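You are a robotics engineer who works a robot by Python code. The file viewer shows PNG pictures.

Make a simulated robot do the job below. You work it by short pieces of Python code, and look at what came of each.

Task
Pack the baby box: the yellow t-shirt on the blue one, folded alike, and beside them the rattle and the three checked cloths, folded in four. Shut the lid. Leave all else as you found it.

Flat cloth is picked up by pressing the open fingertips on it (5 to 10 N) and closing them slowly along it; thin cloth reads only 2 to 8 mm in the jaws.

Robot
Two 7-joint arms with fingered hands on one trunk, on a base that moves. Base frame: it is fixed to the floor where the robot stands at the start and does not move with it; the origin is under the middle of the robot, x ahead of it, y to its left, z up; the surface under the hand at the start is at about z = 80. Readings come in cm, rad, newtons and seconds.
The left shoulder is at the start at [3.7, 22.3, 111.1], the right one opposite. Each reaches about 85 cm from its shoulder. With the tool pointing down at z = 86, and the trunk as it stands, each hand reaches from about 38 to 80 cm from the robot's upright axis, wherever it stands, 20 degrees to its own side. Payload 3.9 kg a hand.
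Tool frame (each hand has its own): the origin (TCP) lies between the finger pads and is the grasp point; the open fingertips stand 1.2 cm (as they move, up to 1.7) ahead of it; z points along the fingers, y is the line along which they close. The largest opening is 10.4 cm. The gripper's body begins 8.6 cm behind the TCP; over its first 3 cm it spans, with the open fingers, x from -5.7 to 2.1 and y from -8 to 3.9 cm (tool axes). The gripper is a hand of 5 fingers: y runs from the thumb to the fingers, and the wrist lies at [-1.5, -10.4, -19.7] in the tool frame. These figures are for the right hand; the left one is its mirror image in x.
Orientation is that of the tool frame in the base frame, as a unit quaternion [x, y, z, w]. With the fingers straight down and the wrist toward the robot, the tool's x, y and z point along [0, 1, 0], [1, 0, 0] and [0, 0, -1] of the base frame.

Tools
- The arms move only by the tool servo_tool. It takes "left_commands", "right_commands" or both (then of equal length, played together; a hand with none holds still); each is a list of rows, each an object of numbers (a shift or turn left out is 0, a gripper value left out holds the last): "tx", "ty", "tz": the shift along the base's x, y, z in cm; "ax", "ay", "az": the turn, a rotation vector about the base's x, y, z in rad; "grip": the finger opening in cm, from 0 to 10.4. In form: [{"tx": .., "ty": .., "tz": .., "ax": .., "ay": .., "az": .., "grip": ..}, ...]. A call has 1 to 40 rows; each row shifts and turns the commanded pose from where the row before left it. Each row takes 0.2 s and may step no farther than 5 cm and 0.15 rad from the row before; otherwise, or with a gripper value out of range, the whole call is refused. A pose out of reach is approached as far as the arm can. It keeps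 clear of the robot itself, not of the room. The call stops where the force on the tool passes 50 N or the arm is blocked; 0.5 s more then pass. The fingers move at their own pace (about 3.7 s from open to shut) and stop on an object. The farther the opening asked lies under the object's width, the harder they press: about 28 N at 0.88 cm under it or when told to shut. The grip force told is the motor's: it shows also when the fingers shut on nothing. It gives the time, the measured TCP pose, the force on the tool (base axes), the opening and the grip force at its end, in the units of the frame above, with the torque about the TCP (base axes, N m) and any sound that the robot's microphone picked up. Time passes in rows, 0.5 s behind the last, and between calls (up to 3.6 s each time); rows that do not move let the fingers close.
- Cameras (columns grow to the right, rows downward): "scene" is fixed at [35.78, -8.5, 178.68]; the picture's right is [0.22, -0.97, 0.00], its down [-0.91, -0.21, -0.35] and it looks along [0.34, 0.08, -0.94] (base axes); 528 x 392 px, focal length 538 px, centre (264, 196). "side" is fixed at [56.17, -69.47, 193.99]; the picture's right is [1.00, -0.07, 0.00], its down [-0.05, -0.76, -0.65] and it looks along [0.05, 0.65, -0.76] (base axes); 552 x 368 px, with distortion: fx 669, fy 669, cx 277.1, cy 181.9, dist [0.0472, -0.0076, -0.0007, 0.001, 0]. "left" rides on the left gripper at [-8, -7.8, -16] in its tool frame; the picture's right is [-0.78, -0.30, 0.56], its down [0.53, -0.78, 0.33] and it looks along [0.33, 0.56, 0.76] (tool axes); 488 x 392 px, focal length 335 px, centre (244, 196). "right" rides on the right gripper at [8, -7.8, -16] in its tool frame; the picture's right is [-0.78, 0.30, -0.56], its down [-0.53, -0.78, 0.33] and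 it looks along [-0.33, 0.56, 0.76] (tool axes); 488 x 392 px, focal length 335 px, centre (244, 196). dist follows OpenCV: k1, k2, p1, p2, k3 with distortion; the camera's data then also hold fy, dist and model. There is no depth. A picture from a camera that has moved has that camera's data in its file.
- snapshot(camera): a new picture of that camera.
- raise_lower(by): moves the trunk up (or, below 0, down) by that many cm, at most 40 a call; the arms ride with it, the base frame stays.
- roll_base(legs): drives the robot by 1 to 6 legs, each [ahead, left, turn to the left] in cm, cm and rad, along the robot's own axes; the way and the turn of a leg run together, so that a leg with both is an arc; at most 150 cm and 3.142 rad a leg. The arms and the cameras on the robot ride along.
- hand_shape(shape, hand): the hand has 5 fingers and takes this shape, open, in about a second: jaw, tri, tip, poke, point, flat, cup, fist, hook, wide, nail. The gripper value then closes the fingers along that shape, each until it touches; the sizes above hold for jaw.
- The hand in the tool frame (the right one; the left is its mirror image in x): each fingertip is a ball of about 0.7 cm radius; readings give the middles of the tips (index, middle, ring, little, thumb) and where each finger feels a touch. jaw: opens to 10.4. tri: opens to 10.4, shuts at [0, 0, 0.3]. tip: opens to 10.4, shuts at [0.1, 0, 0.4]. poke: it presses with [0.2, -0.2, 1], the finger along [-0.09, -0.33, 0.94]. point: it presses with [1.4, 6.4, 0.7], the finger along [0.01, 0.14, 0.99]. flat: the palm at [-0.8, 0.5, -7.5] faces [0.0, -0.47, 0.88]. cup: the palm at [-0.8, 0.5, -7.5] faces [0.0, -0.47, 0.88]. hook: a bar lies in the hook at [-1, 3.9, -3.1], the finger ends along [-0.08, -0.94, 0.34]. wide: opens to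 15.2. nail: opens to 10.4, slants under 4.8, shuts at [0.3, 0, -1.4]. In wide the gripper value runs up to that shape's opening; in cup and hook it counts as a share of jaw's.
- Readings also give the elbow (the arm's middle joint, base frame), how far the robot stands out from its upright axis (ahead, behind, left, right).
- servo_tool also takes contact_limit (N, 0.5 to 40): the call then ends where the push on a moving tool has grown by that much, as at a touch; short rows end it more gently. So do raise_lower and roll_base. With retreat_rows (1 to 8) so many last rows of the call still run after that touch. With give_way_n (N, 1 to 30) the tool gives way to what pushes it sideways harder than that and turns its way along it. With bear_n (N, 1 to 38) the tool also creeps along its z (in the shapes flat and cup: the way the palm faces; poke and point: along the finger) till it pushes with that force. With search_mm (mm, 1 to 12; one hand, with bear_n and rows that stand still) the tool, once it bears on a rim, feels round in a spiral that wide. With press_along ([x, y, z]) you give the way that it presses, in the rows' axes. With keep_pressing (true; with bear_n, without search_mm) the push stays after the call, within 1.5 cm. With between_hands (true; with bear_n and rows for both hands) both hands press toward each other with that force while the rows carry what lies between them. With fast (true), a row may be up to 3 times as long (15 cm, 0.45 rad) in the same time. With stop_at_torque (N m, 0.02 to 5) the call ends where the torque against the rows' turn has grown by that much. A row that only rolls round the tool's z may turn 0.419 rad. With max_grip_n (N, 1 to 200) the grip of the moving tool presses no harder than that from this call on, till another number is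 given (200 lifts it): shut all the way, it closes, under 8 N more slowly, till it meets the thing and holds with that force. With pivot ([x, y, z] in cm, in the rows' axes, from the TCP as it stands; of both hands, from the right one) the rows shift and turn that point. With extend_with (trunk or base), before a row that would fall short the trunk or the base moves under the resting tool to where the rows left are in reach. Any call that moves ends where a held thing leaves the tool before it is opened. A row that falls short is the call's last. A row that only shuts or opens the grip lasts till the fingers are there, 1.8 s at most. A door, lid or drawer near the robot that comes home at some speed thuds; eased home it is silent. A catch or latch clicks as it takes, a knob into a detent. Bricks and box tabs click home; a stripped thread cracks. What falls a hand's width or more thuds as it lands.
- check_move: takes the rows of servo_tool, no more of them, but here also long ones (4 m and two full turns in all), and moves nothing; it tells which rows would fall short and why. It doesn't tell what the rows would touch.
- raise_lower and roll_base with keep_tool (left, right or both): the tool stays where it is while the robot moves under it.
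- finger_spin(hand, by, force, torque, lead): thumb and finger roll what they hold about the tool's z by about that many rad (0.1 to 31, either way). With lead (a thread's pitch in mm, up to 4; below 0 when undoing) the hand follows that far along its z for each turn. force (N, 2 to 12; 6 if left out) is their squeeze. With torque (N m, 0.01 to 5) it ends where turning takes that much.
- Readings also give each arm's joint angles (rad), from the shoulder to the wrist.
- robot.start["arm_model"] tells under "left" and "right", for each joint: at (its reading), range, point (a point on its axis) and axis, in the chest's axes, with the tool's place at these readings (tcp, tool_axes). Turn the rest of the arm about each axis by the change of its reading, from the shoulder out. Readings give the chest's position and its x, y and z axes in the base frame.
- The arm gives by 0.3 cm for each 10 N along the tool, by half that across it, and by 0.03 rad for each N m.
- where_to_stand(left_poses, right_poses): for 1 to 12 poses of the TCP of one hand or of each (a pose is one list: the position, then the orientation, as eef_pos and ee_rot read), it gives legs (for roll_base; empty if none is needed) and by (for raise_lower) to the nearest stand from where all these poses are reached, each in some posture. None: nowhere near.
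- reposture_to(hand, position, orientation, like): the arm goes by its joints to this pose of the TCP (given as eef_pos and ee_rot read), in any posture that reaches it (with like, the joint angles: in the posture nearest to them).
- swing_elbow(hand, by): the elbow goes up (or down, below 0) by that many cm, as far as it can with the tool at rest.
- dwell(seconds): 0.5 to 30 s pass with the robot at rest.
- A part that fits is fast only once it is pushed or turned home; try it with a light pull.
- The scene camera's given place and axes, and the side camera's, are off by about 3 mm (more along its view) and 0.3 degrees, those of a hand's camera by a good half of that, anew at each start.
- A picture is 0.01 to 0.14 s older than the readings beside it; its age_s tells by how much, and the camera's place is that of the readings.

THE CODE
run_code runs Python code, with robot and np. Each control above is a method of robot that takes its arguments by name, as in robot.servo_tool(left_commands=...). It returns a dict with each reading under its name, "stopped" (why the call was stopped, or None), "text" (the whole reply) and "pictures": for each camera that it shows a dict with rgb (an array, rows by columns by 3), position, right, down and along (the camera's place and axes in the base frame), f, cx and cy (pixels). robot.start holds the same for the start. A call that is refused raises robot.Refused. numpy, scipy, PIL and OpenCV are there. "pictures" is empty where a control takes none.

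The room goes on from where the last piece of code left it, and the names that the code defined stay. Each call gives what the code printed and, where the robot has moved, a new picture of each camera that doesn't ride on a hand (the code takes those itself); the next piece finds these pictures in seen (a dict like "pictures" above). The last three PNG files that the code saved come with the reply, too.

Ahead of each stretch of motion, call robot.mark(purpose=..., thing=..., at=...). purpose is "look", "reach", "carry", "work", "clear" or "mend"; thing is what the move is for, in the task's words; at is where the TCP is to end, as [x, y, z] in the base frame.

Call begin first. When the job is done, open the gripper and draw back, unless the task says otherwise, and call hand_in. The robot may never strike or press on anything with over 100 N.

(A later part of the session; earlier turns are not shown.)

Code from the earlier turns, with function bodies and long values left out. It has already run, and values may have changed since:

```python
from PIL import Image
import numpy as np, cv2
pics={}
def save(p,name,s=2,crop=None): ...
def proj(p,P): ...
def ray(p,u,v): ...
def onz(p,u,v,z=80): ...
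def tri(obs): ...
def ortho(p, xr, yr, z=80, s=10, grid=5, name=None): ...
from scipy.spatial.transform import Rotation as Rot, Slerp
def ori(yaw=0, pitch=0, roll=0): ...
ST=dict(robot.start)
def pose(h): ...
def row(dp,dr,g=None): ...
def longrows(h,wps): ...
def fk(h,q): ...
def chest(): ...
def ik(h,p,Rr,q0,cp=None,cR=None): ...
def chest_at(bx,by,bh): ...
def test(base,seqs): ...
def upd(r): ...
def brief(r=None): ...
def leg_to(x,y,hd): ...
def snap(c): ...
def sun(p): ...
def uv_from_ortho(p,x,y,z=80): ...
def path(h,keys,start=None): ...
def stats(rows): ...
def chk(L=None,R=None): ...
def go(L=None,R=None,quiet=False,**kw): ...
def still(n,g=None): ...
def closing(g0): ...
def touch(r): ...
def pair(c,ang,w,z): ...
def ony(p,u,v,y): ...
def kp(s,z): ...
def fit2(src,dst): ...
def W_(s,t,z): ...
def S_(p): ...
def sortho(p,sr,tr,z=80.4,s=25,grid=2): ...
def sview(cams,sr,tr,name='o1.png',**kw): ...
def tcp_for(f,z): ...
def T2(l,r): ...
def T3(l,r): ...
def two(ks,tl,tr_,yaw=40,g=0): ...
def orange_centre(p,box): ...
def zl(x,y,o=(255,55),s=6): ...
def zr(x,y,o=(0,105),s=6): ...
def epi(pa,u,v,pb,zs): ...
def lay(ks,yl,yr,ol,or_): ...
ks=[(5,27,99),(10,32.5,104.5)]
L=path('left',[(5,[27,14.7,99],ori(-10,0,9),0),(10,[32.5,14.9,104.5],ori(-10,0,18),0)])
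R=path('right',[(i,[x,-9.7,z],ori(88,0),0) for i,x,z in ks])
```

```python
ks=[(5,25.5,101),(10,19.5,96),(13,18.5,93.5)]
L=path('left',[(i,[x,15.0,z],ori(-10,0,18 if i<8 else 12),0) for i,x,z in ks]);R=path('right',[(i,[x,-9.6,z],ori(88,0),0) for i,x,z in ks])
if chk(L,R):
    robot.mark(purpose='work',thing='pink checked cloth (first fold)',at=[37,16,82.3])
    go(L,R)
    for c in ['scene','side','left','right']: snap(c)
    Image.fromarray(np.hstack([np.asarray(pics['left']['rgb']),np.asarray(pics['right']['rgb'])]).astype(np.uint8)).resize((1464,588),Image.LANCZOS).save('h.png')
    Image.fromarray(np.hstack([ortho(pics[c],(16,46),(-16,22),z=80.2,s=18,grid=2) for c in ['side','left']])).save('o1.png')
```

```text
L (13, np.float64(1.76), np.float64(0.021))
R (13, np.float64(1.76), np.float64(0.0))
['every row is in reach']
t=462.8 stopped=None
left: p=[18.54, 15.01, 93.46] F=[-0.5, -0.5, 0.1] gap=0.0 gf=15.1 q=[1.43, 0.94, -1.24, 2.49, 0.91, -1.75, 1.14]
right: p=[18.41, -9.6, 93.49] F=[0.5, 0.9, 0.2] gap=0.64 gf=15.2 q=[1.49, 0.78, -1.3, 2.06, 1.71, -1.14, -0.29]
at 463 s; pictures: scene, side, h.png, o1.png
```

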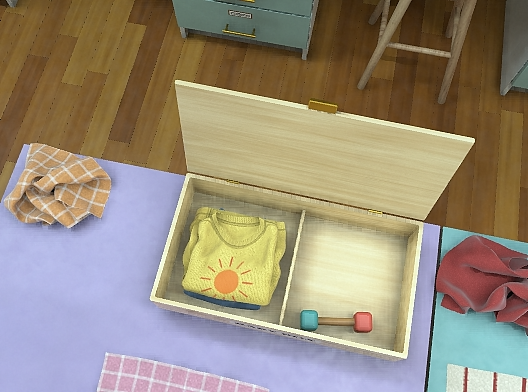

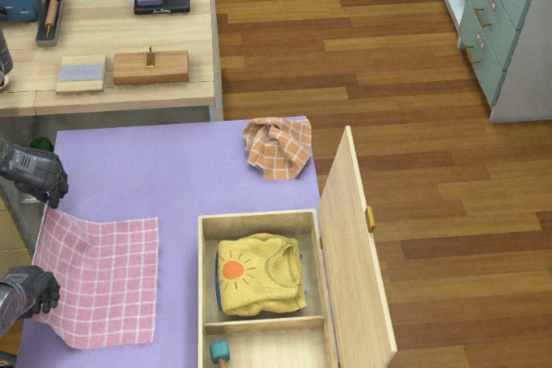

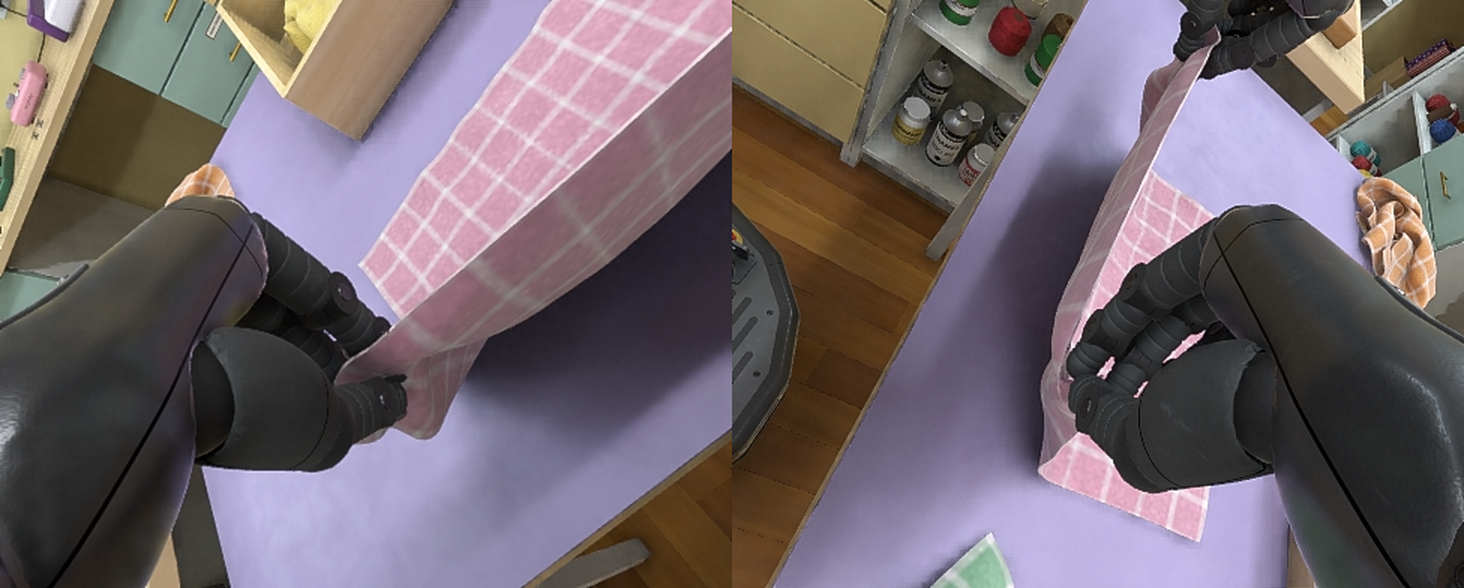

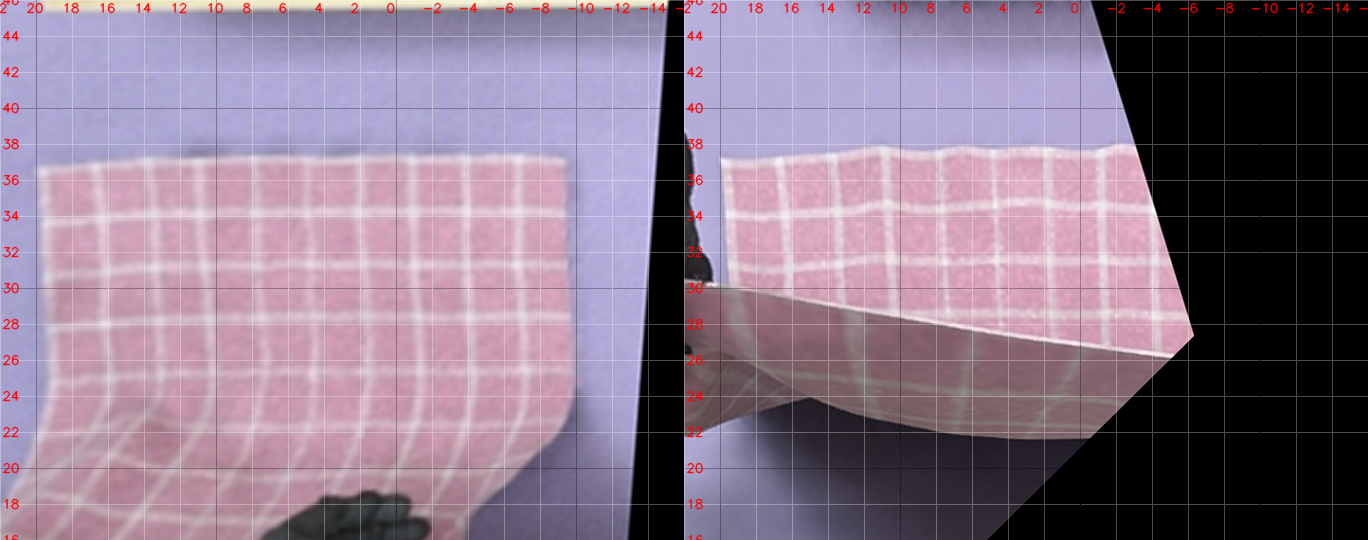

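```python
ks=[(4,23,94.3,0.7),(8,29,92,1.9),(12,33.5,87,2.8),(15,35,83.8,3.1)]
L=path('left',[(i,[x-0.3,15.0+d,z],ori(-8,0,12-2*d),0) for i,x,z,d in ks]);R=path('right',[(i,[x,-9.6+d,z],ori(88+3*d,0),0) for i,x,z,d in ks])
if chk(L,R):
    go(L,R)
    for c in ['scene','side','left','right']: snap(c)
    Image.fromarray(np.hstack([np.asarray(pics['left']['rgb']),np.asarray(pics['right']['rgb'])]).astype(np.uint8)).resize((1464,588),Image.LANCZOS).save('h.png')
    Image.fromarray(np.hstack([ortho(pics[c],(18,44),(-14,24),z=80.6,s=19,grid=2) for c in ['side','scene']])).save('o1.png')
    Image.fromarray(np.hstack([ortho(pics[c],(18,44),(-14,24),z=80.6,s=19,grid=2) for c in ['left','right']])).save('o2.png')
```

```text
L (15, np.float64(1.83), np.float64(0.012))
R (15, np.float64(1.83), np.float64(0.016))
['every row is in reach']
t=466.5 stopped=None
left: p=[34.68, 18.15, 83.77] F=[-0.4, -0.8, 0.3] gap=0.0 gf=15.0 q=[1.26, 0.88, -1.31, 1.87, 0.75, -1.22, 0.87]
right: p=[35.0, -6.46, 83.78] F=[0.7, 1.4, 0.5] gap=0.64 gf=14.9 q=[1.37, 0.38, -1.31, 1.18, 1.8, -1.23, -1.02]
at 466 s; pictures: scene, side, h.png, o1.png, o2.png
```

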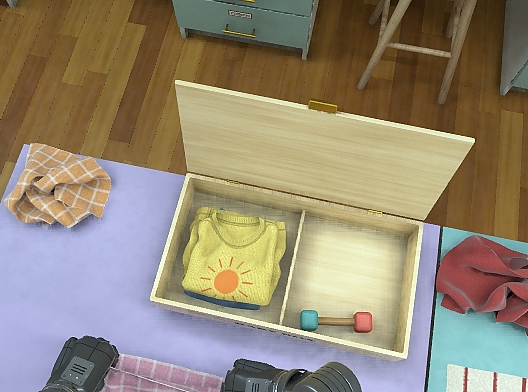

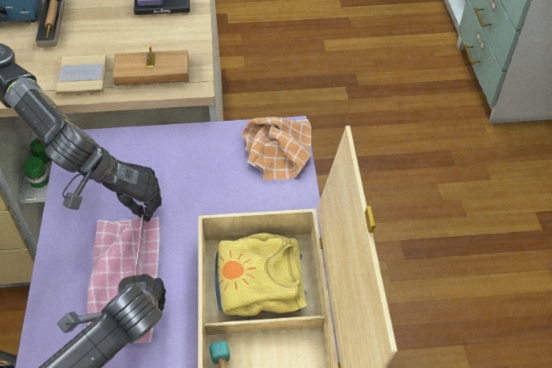

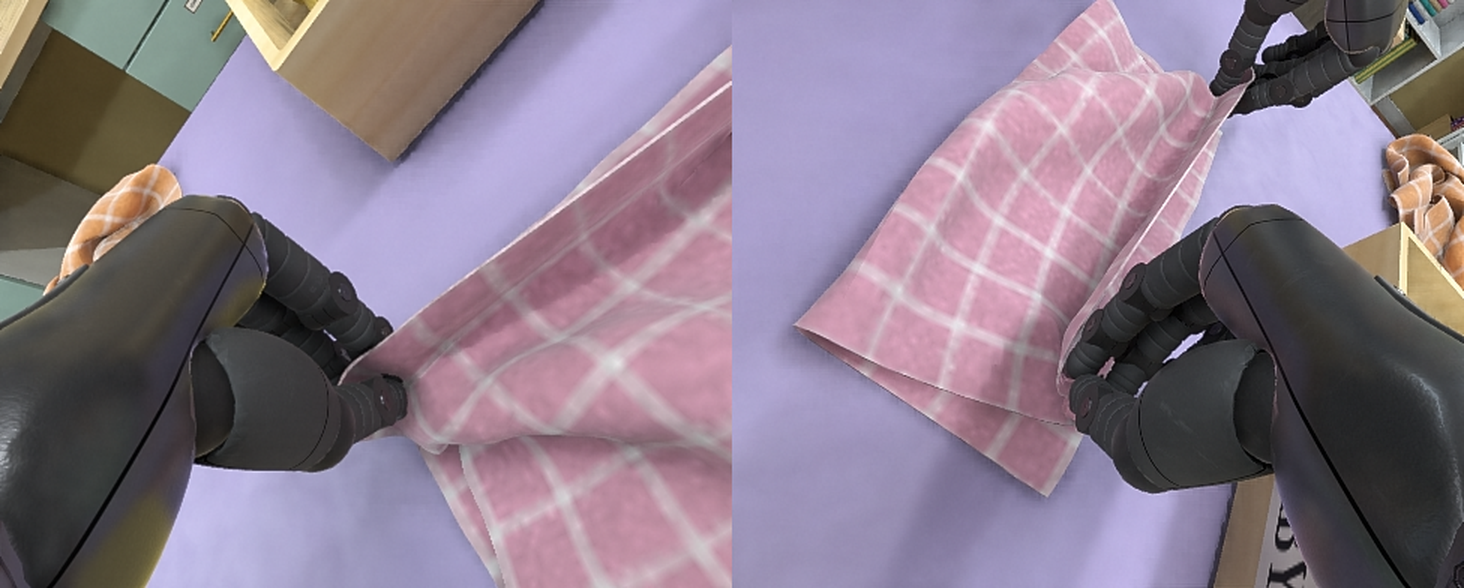

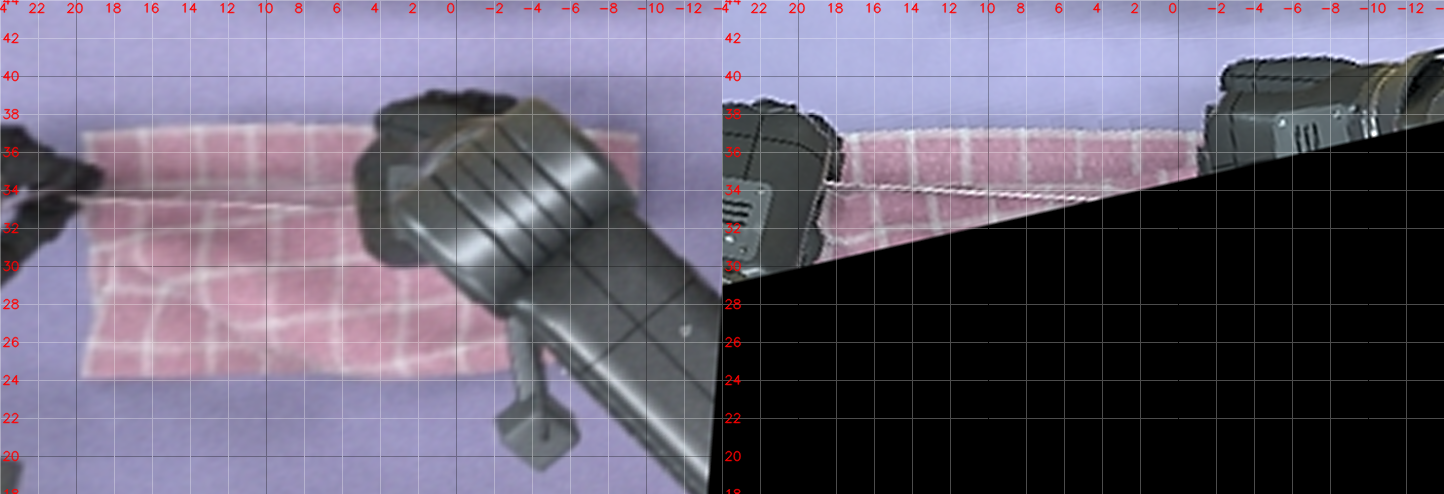

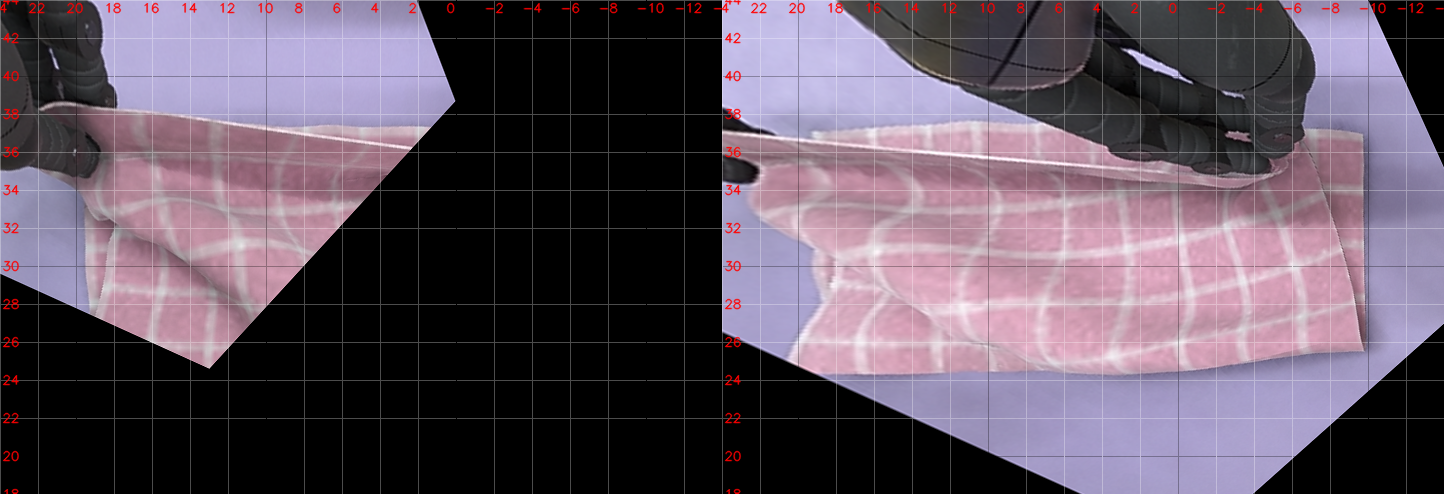

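```python
L=path('left',[(4,[32.3,18.2,84.2],ori(-8,0,3),0),(7,[33.0,18.2,82.3],ori(-8,-5,0),0)])
R=path('right',[(4,[31.0,-6.6,84.0],ori(97,0),0),(7,[31.6,-6.6,82.2],ori(97,0),0)])
if chk(L,R):
    go(L,R)
    for c in ['scene','side','left','right']: snap(c)
    Image.fromarray(np.hstack([np.asarray(pics['left']['rgb']),np.asarray(pics['right']['rgb'])]).astype(np.uint8)).resize((1464,588),Image.LANCZOS).save('h.png')
    Image.fromarray(np.hstack([ortho(pics[c],(18,44),(-14,24),z=80.6,s=19,grid=2) for c in ['side','right']])).save('o2.png')
```

```text
L (7, np.float64(1.02), np.float64(0.034))
R (7, np.float64(1.58), np.float64(0.002))
['every row is in reach']
t=468.3 stopped=None
left: p=[32.98, 18.15, 82.31] F=[-0.4, -1.3, 0.5] gap=0.0 gf=14.5 q=[1.23, 0.91, -1.28, 1.84, 0.91, -1.18, 0.82]
right: p=[31.66, -6.53, 82.24] F=[0.6, 1.5, 0.7] gap=0.64 gf=14.9 q=[1.33, 0.45, -1.34, 1.35, 1.76, -1.16, -0.92]
at 468 s; pictures: scene, side, h.png, o2.png
```

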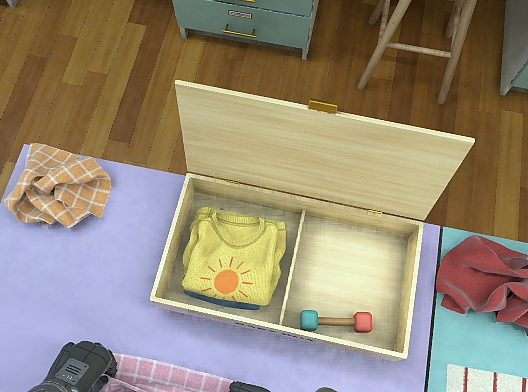

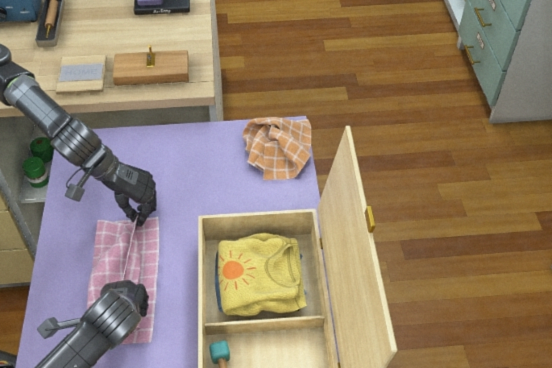

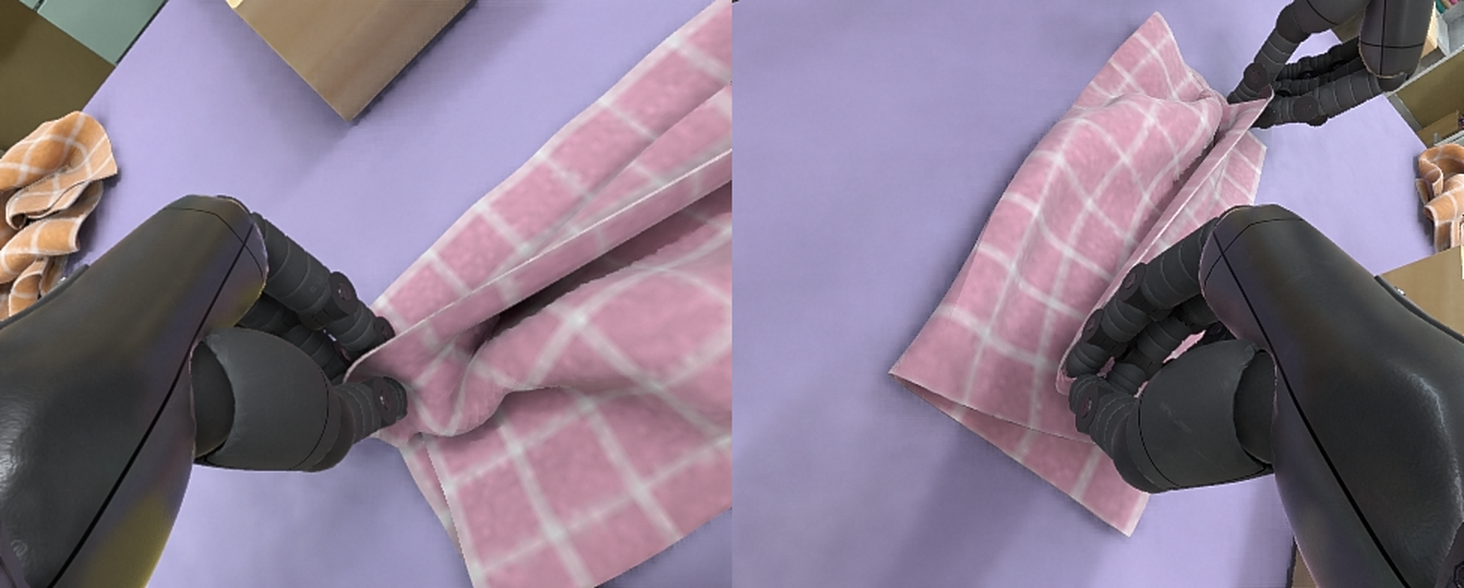

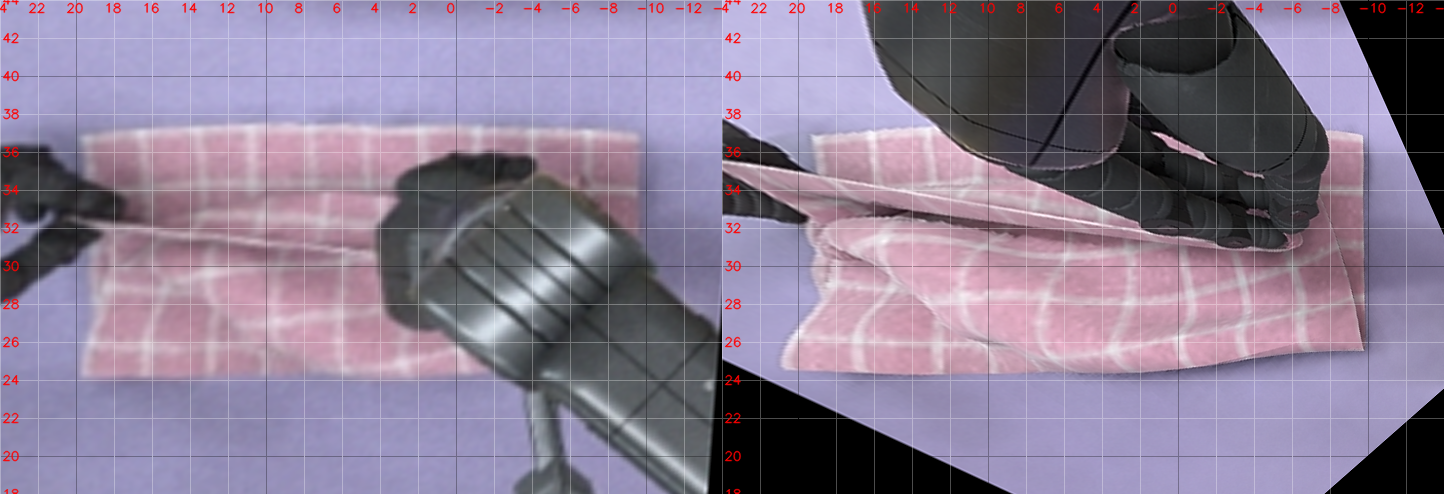

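```python
L=path('left',[(4,[30,18.1,87.5],ori(-8,0,0),0),(9,[24.5,18,92],ori(-10,0,3),0),(13,[21,18,92.6],ori(-12,0,5),0)])
R=path('right',[(4,[29.3,-6.8,87],ori(72,0),0),(9,[24.3,-7.2,91.6],ori(42,0),0),(13,[21,-7.4,92.3],ori(18,0),0)])
if chk(L,R):
    robot.mark(purpose='mend',thing='pink checked cloth (fold off centre)',at=[21,18,92.6])
    go(L,R)
    for c in ['scene','side','left','right']: snap(c)
    Image.fromarray(np.hstack([np.asarray(pics['left']['rgb']),np.asarray(pics['right']['rgb'])]).astype(np.uint8)).resize((1464,588),Image.LANCZOS).save('h.png')
    Image.fromarray(np.hstack([ortho(pics[c],(14,44),(-14,24),z=80.3,s=19,grid=2) for c in ['side','right']])).save('o2.png')
```

```text
L (13, np.float64(1.59), np.float64(0.023))
R (13, np.float64(1.52), np.float64(0.109))
['every row is in reach']
t=471.3 stopped=None
left: p=[20.98, 18.1, 92.66] F=[-0.2, -0.5, 0.1] gap=0.0 gf=14.6 q=[1.36, 1.14, -1.19, 2.4, 0.98, -1.44, 0.98]
right: p=[21.0, -7.42, 92.34] F=[0.3, 1.0, 0.7] gap=0.64 gf=15.0 q=[1.53, 0.57, -1.42, 2.26, 0.9, -1.57, 1.34]
at 472 s; pictures: scene, side, h.png, o2.png
```

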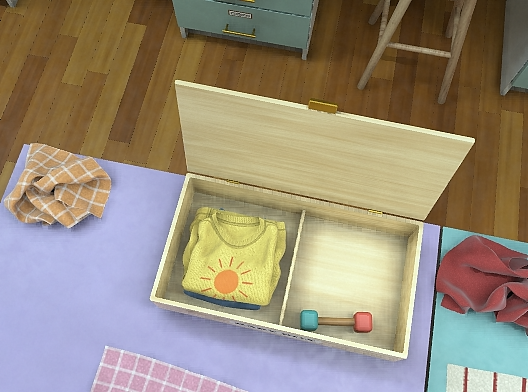

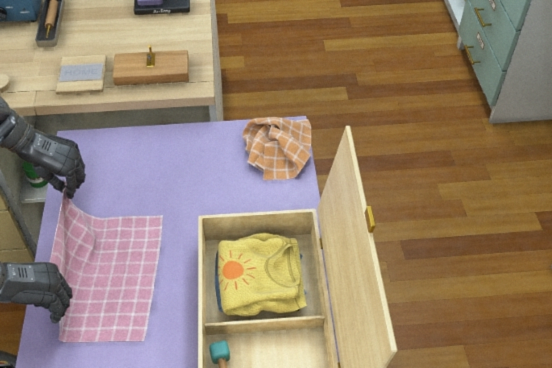

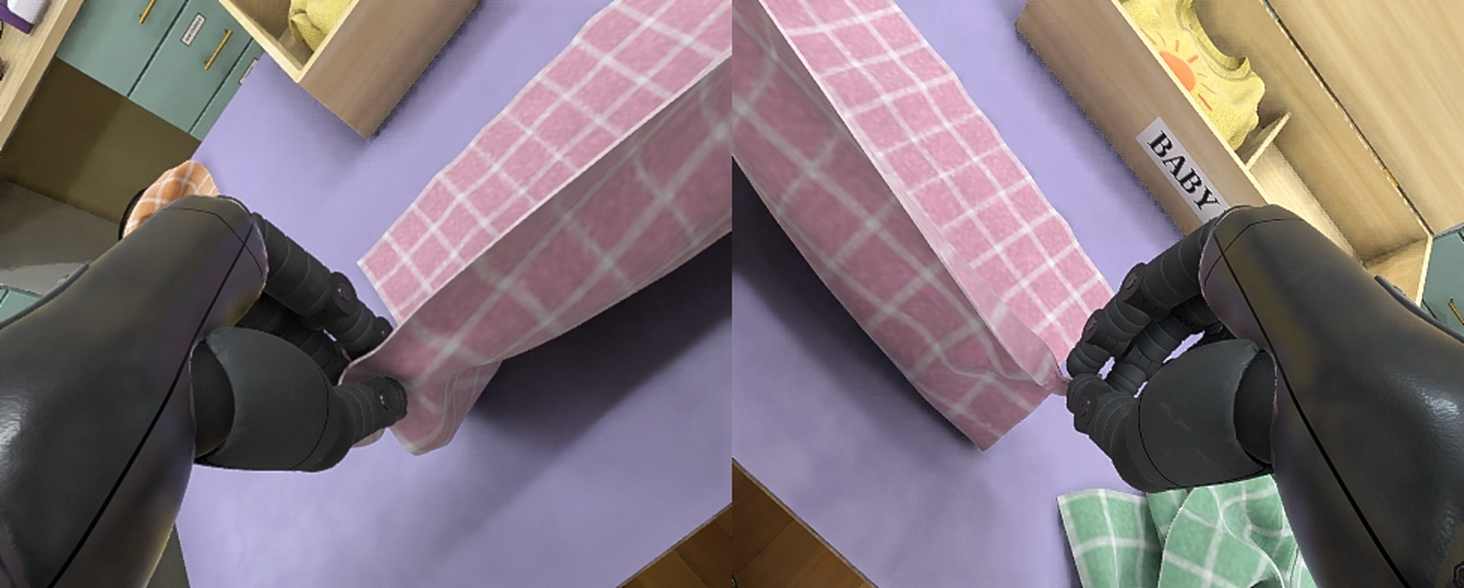

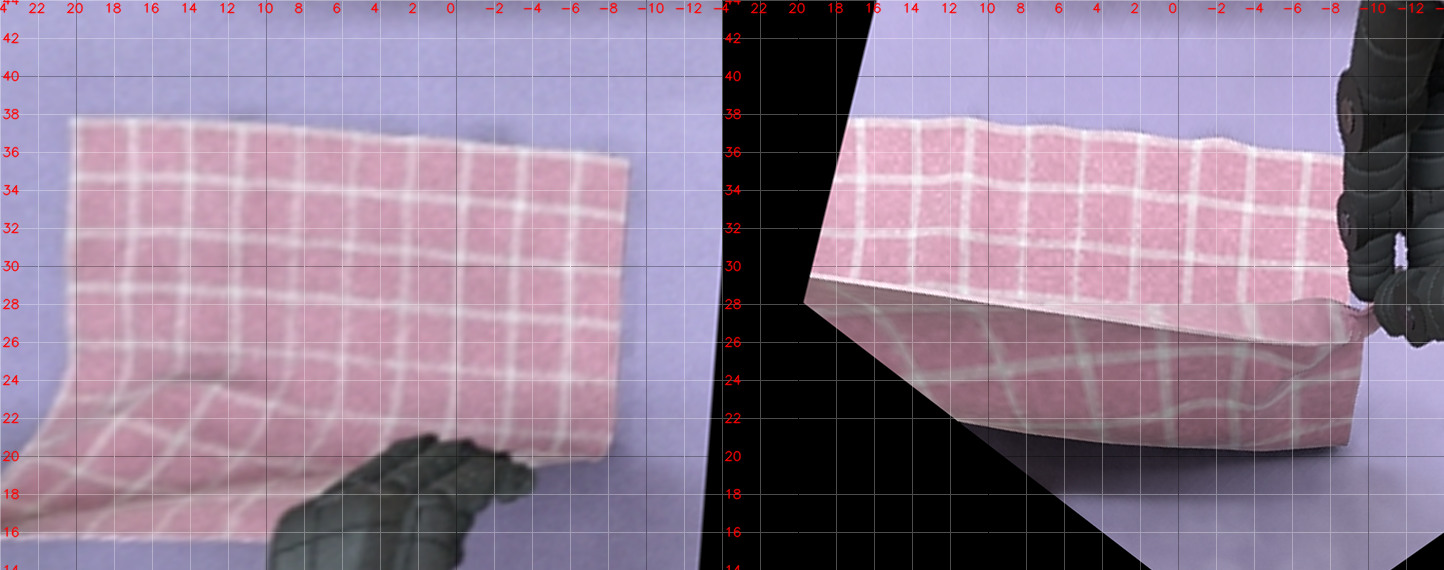

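```python
def arc_keys(c,r,xe,y0,y1,R0,R1,n=(3,6,9,12),ze=82.2):
    out=[]
    for i,a,f in zip(n[:3],(75,48,24),(0.3,0.6,0.85)):
        out.append((i,[c+r*np.cos(np.radians(a)),y0+(y1-y0)*f,80.6+r*np.sin(np.radians(a))],Slerp([0,1],Rot.concatenate([R0,R1]))(f),0))
    out.append((n[3],[xe,y1,ze],R1,0));return out
pl,rl=pose('left');pr,rr=pose('right')
L=path('left',arc_keys(23.0,11.6,34.2,18.1,18.6,rl,ori(-5,-8,0)))
R=path('right',arc_keys(21.0,11.9,32.6,-7.4,-7.0,rr,ori(25,-8,0)))
if chk(L,R):
    robot.mark(purpose='work',thing='pink checked cloth (first fold)',at=[34.2,18.6,82.2])
    go(L,R)
    for c in ['scene','side','left','right']: snap(c)
    Image.fromarray(np.hstack([np.asarray(pics['left']['rgb']),np.asarray(pics['right']['rgb'])]).astype(np.uint8)).resize((1464,588),Image.LANCZOS).save('h.png')
    Image.fromarray(np.hstack([ortho(pics[c],(16,42),(-14,24),z=80.5,s=19,grid=2) for c in ['side','right']])).save('o2.png')
```

```text
L (12, np.float64(1.9), np.float64(0.02))
R (12, np.float64(2.06), np.float64(0.019))
['every row is in reach']
t=474.9 stopped=None
left: p=[34.2, 18.57, 82.18] F=[-0.3, -0.5, 0.3] gap=0.0 gf=15.0 q=[1.25, 0.86, -1.28, 1.76, 0.94, -1.24, 0.82]
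right: p=[32.55, -7.04, 82.17] F=[0.3, 1.1, 0.6] gap=0.26 gf=14.8 q=[1.4, 0.47, -1.48, 1.68, 0.96, -1.2, 0.84]
at 475 s; pictures: scene, side, h.png, o2.png
```

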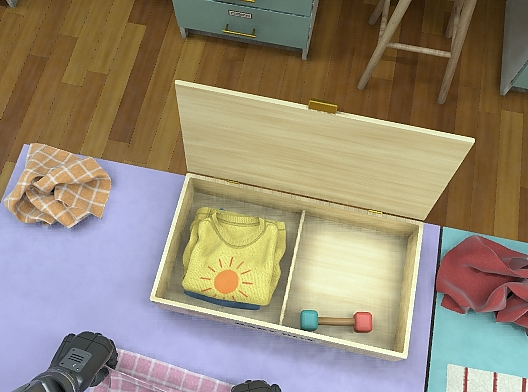

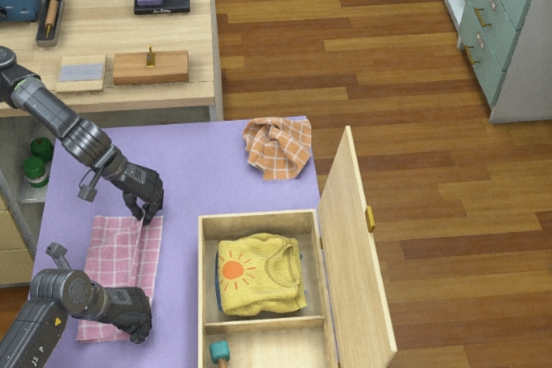

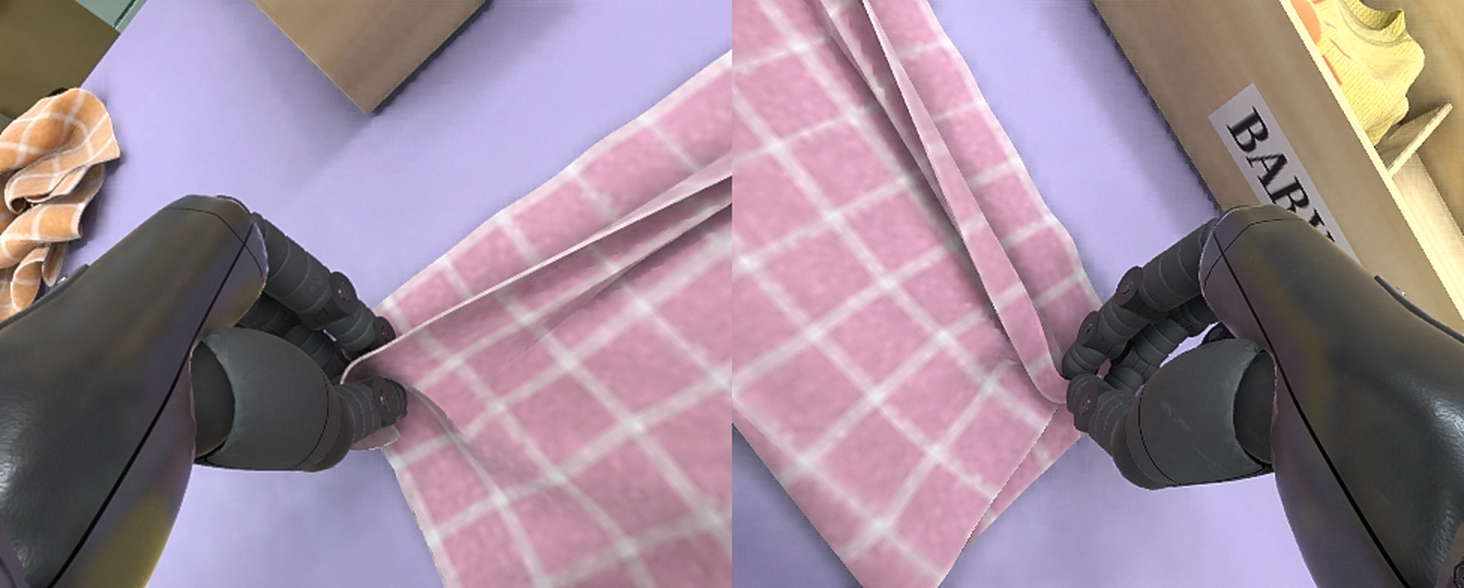

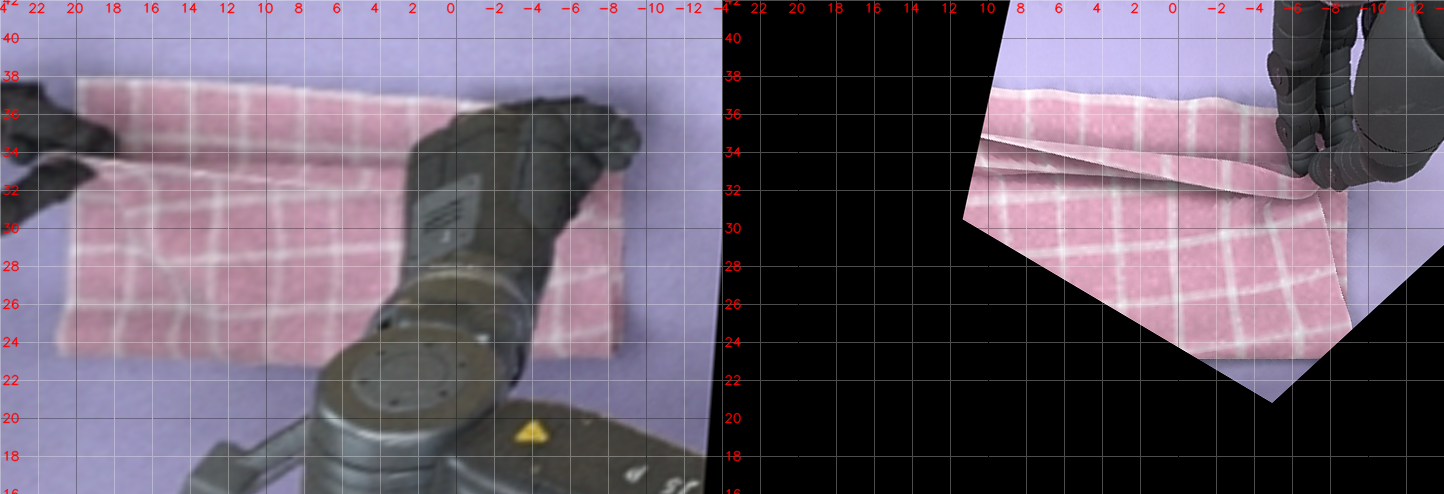

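```python
oL=ori(-8,0,3);oR=ori(25,0,0)
L=path('left',[(3,[31,18.5,87],oL,0),(7,[25,18.4,91.8],oL,0),(10,[21.7,18.3,92.4],oL,0),(13,[24.5,18.4,90.5],oL,0),(18,[30,18.5,85.6],oL,0),(22,[34.4,18.6,82.3],ori(-5,-8,0),0)])
R=path('right',[(3,[29.5,-7.1,87.2],oR,0),(7,[23,-7.2,92],oR,0),(10,[19.6,-7.2,92.2],oR,0),(13,[22.3,-7.2,90.3],oR,0),(18,[27.8,-7.1,85.4],oR,0),(22,[32.4,-7.0,82.2],ori(25,-8,0),0)])
if chk(L,R):
    robot.mark(purpose='mend',thing='pink checked cloth (fold off centre)',at=[34.4,18.6,82.3])
    go(L,R)
    for c in ['scene','side','left','right']: snap(c)
    Image.fromarray(np.hstack([np.asarray(pics['left']['rgb']),np.asarray(pics['right']['rgb'])]).astype(np.uint8)).resize((1464,588),Image.LANCZOS).save('h.png')
    Image.fromarray(np.hstack([ortho(pics[c],(16,42),(-14,24),z=80.5,s=19,grid=2) for c in ['side','right']])).save('o2.png')
```

```text
L (22, np.float64(2.16), np.float64(0.05))
R (22, np.float64(2.32), np.float64(0.046))
['every row is in reach']
t=479.9 stopped=None
left: p=[34.4, 18.6, 82.32] F=[-0.7, -0.4, 0.2] gap=0.0 gf=14.4 q=[1.26, 0.86, -1.28, 1.74, 0.95, -1.23, 0.81]
right: p=[32.43, -6.97, 82.23] F=[0.5, 0.3, 1.1] gap=0.26 gf=14.9 q=[1.41, 0.47, -1.5, 1.68, 0.97, -1.2, 0.84]
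at 480 s; pictures: scene, side, h.png, o2.png
```

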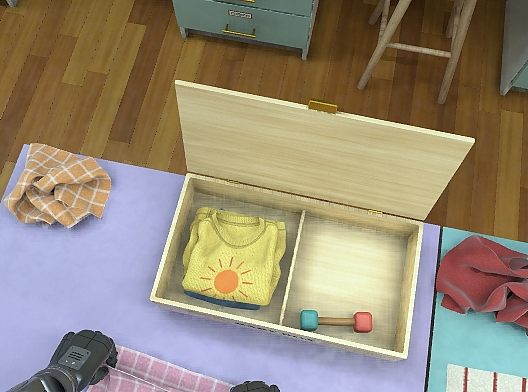

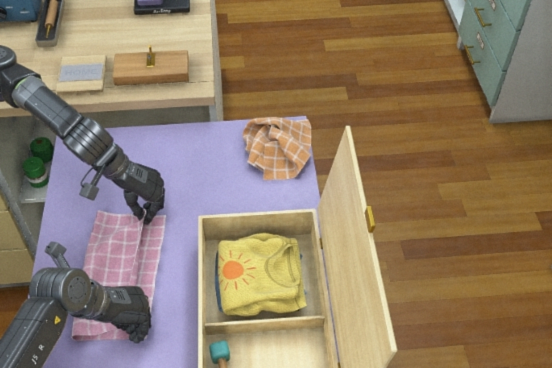

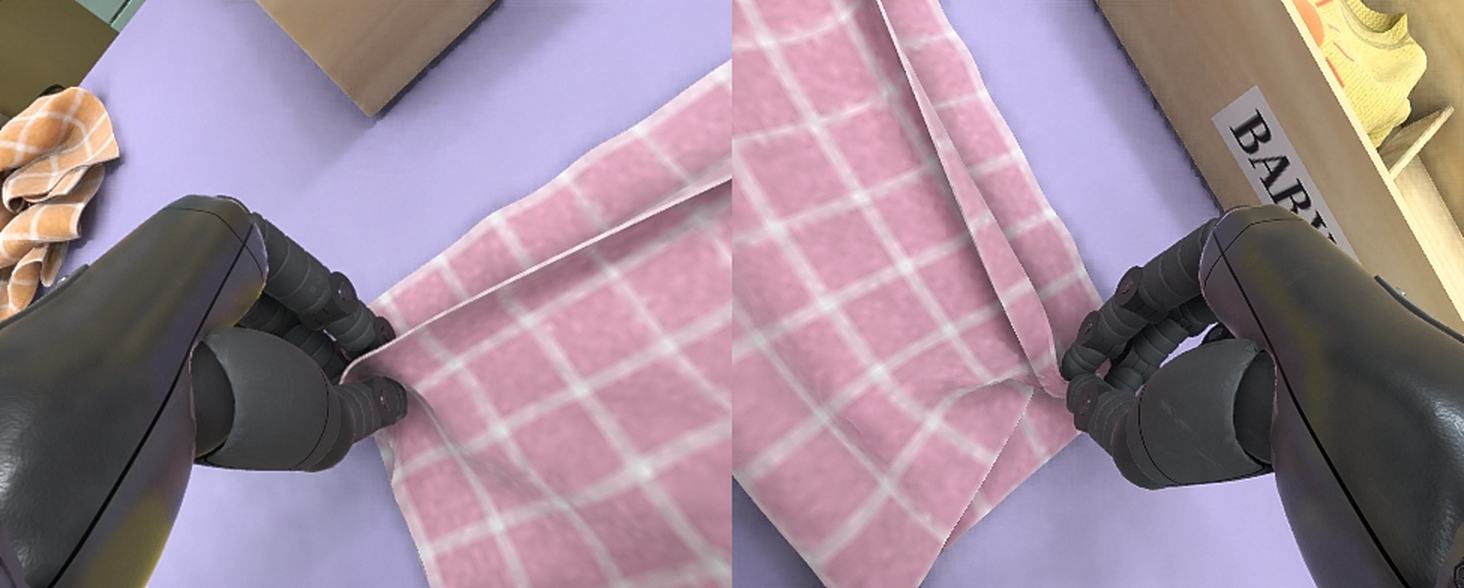

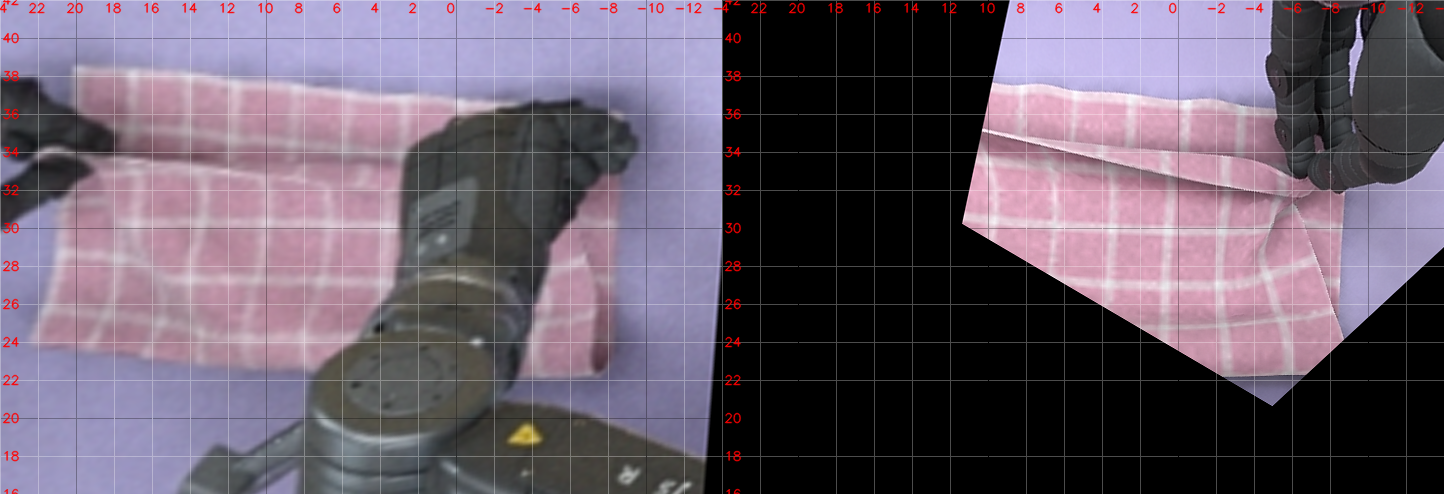

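```python
pl,rl=pose('left');pr,rr=pose('right')
L=path('left',[(3,pl+[0,0,0.1],ori(-5,-4),2.4),(8,[39.2,19.0,82.1],ori(-5,0),2.4),(10,[39.6,19.6,84.5],ori(-12,0),2.4),(17,[33,22,93],ori(-55,0),2.4)])
R=path('right',[(3,pr+[0,0,0.1],ori(20,-4),2.4),(8,[37.0,-8.2,82.0],ori(10,0),2.4),(10,[37.4,-9,84.5],ori(15,0),2.4),(17,[31,-11,93],ori(58,0),2.4)])
if chk(L,R):
    robot.mark(purpose='clear',thing='pink checked cloth',at=[33,22,93])
    go(L,R)
    for c in ['scene','side','left','right']: snap(c)
    Image.fromarray(np.hstack([np.asarray(pics['left']['rgb']),np.asarray(pics['right']['rgb'])]).astype(np.uint8)).resize((1464,588),Image.LANCZOS).save('h.png')
    Image.fromarray(np.hstack([ortho(pics[c],(18,42),(-14,26),z=80.5,s=18,grid=2) for c in ['left','right']])).save('o2.png')
    ortho(pics['side'],(18,42),(-14,26),z=80.5,s=22,grid=2,name='o1.png')
```

```text
L (17, np.float64(2.14), np.float64(0.107))
R (17, np.float64(2.06), np.float64(0.107))
['every row is in reach']
t=483.8 stopped=None
left: p=[33.01, 22.05, 93.03] F=[-0.1, -0.3, 0.1] gap=2.38 gf=0.0 q=[1.37, 1.02, -1.12, 1.64, 1.68, -1.18, -0.43]
right: p=[30.93, -11.0, 93.04] F=[0.5, 0.9, 0.9] gap=2.35 gf=0.1 q=[1.53, 0.71, -1.36, 1.78, 1.46, -1.08, 0.07]
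at 484 s; pictures: scene, side, h.png, o2.png, o1.png
```

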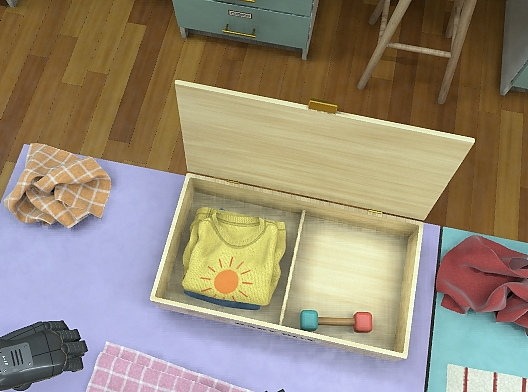

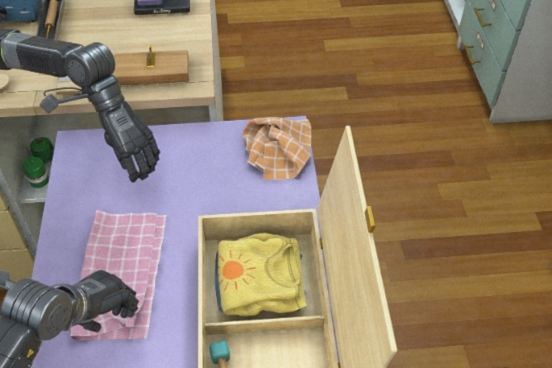

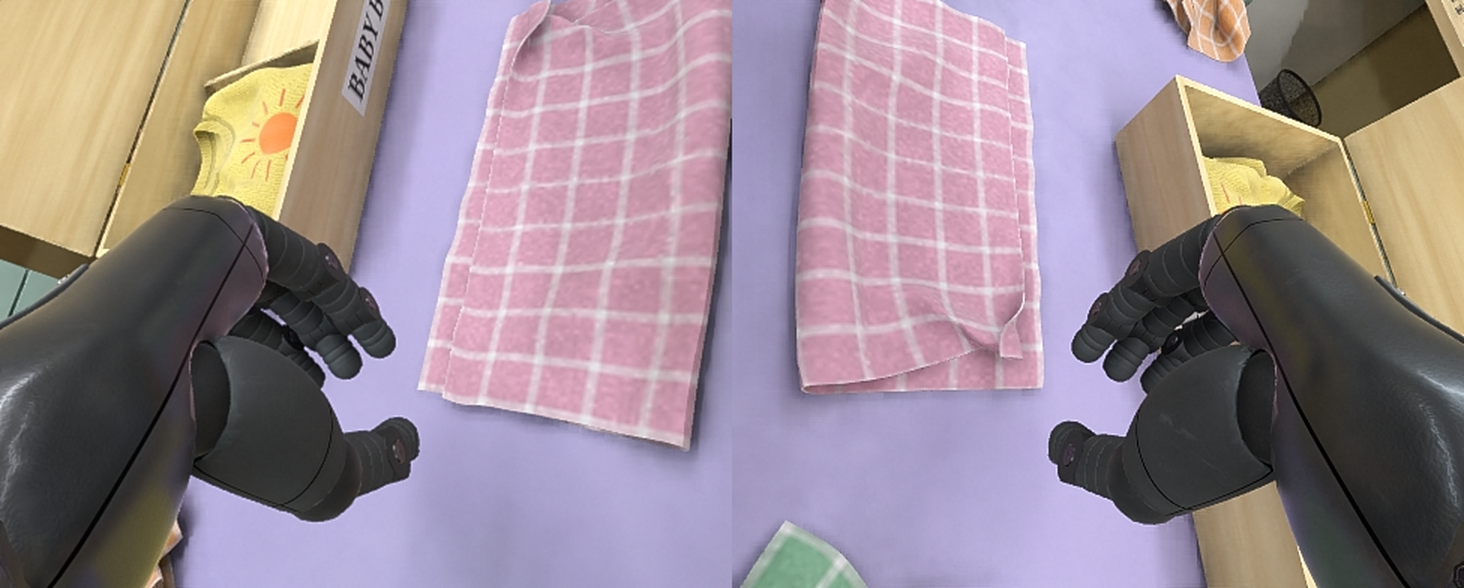

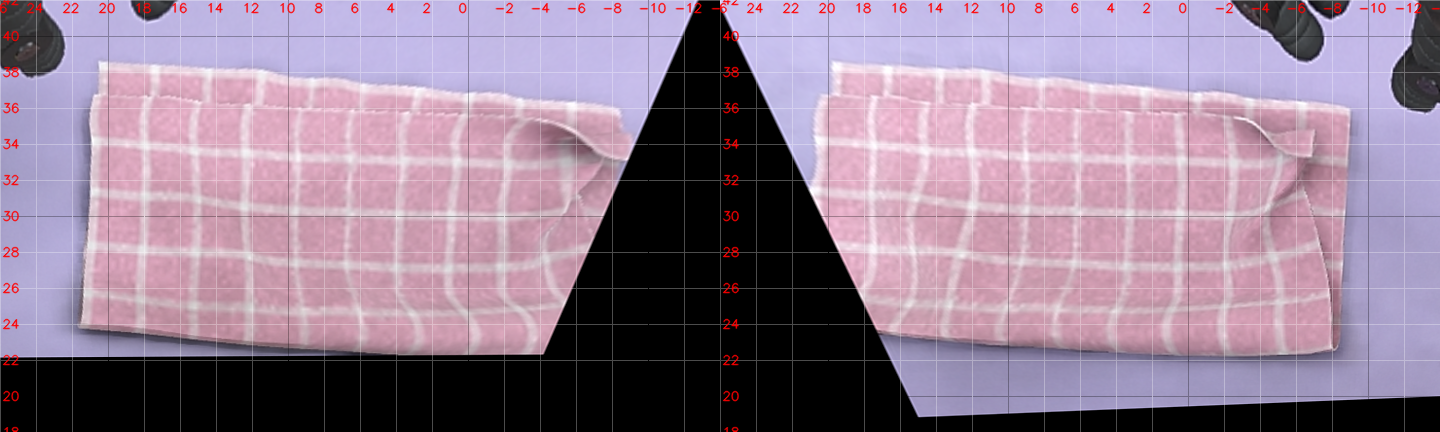

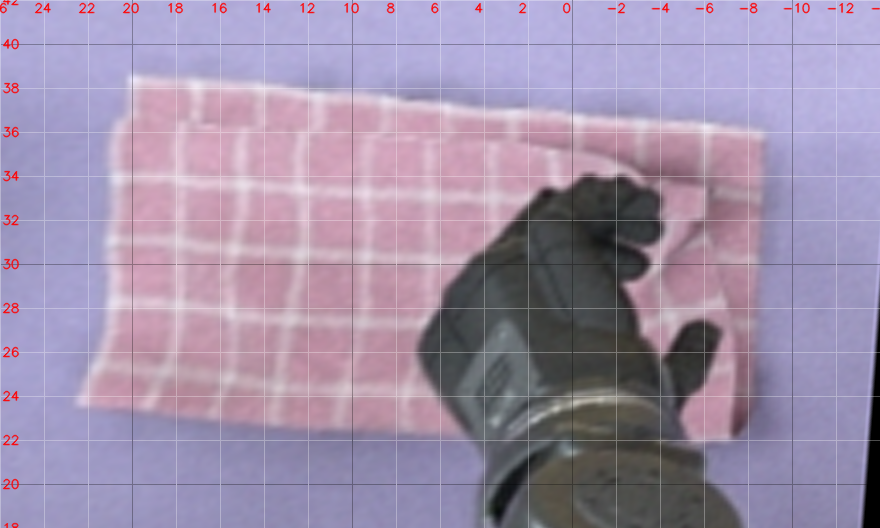

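```python
oL=ori(-91,0);oR=ori(88,0)
L=path('left',[(7,[32.5,6,88],ori(-82,0),2.4),(11,[32.5,-1,82.2],oL,2.4),(16,[33.3,-7.0,81.9],oL,2.4)])
R=path('right',[(7,[23,-10,90],ori(80,0),2.4),(12,[22.8,-7.6,85],oR,2.4),(16,[23.3,-6.8,81.9],oR,2.4)])
if chk(L,R):
    robot.mark(purpose='reach',thing='pink checked cloth (right end)',at=[33.3,-7,81.3])
    go(L,R)
    for c in ['scene','side','left','right']: snap(c)
    Image.fromarray(np.hstack([np.asarray(pics['left']['rgb']),np.asarray(pics['right']['rgb'])]).astype(np.uint8)).resize((1464,588),Image.LANCZOS).save('h.png')
```

```text
L (16, np.float64(2.64), np.float64(0.067))
R (16, np.float64(1.74), np.float64(0.055))
['every row is in reach']
t=488.0 stopped=None
left: p=[33.32, -7.06, 81.87] F=[-0.4, 0.0, 0.1] gap=2.38 gf=0.1 q=[1.32, 0.28, -1.3, 1.22, 1.65, -1.13, -0.8]
right: p=[23.31, -6.88, 81.86] F=[0.5, 0.7, 0.7] gap=2.35 gf=0.1 q=[1.33, 0.64, -1.45, 1.81, 1.57, -0.96, -0.47]
at 488 s; pictures: scene, side, h.png
```

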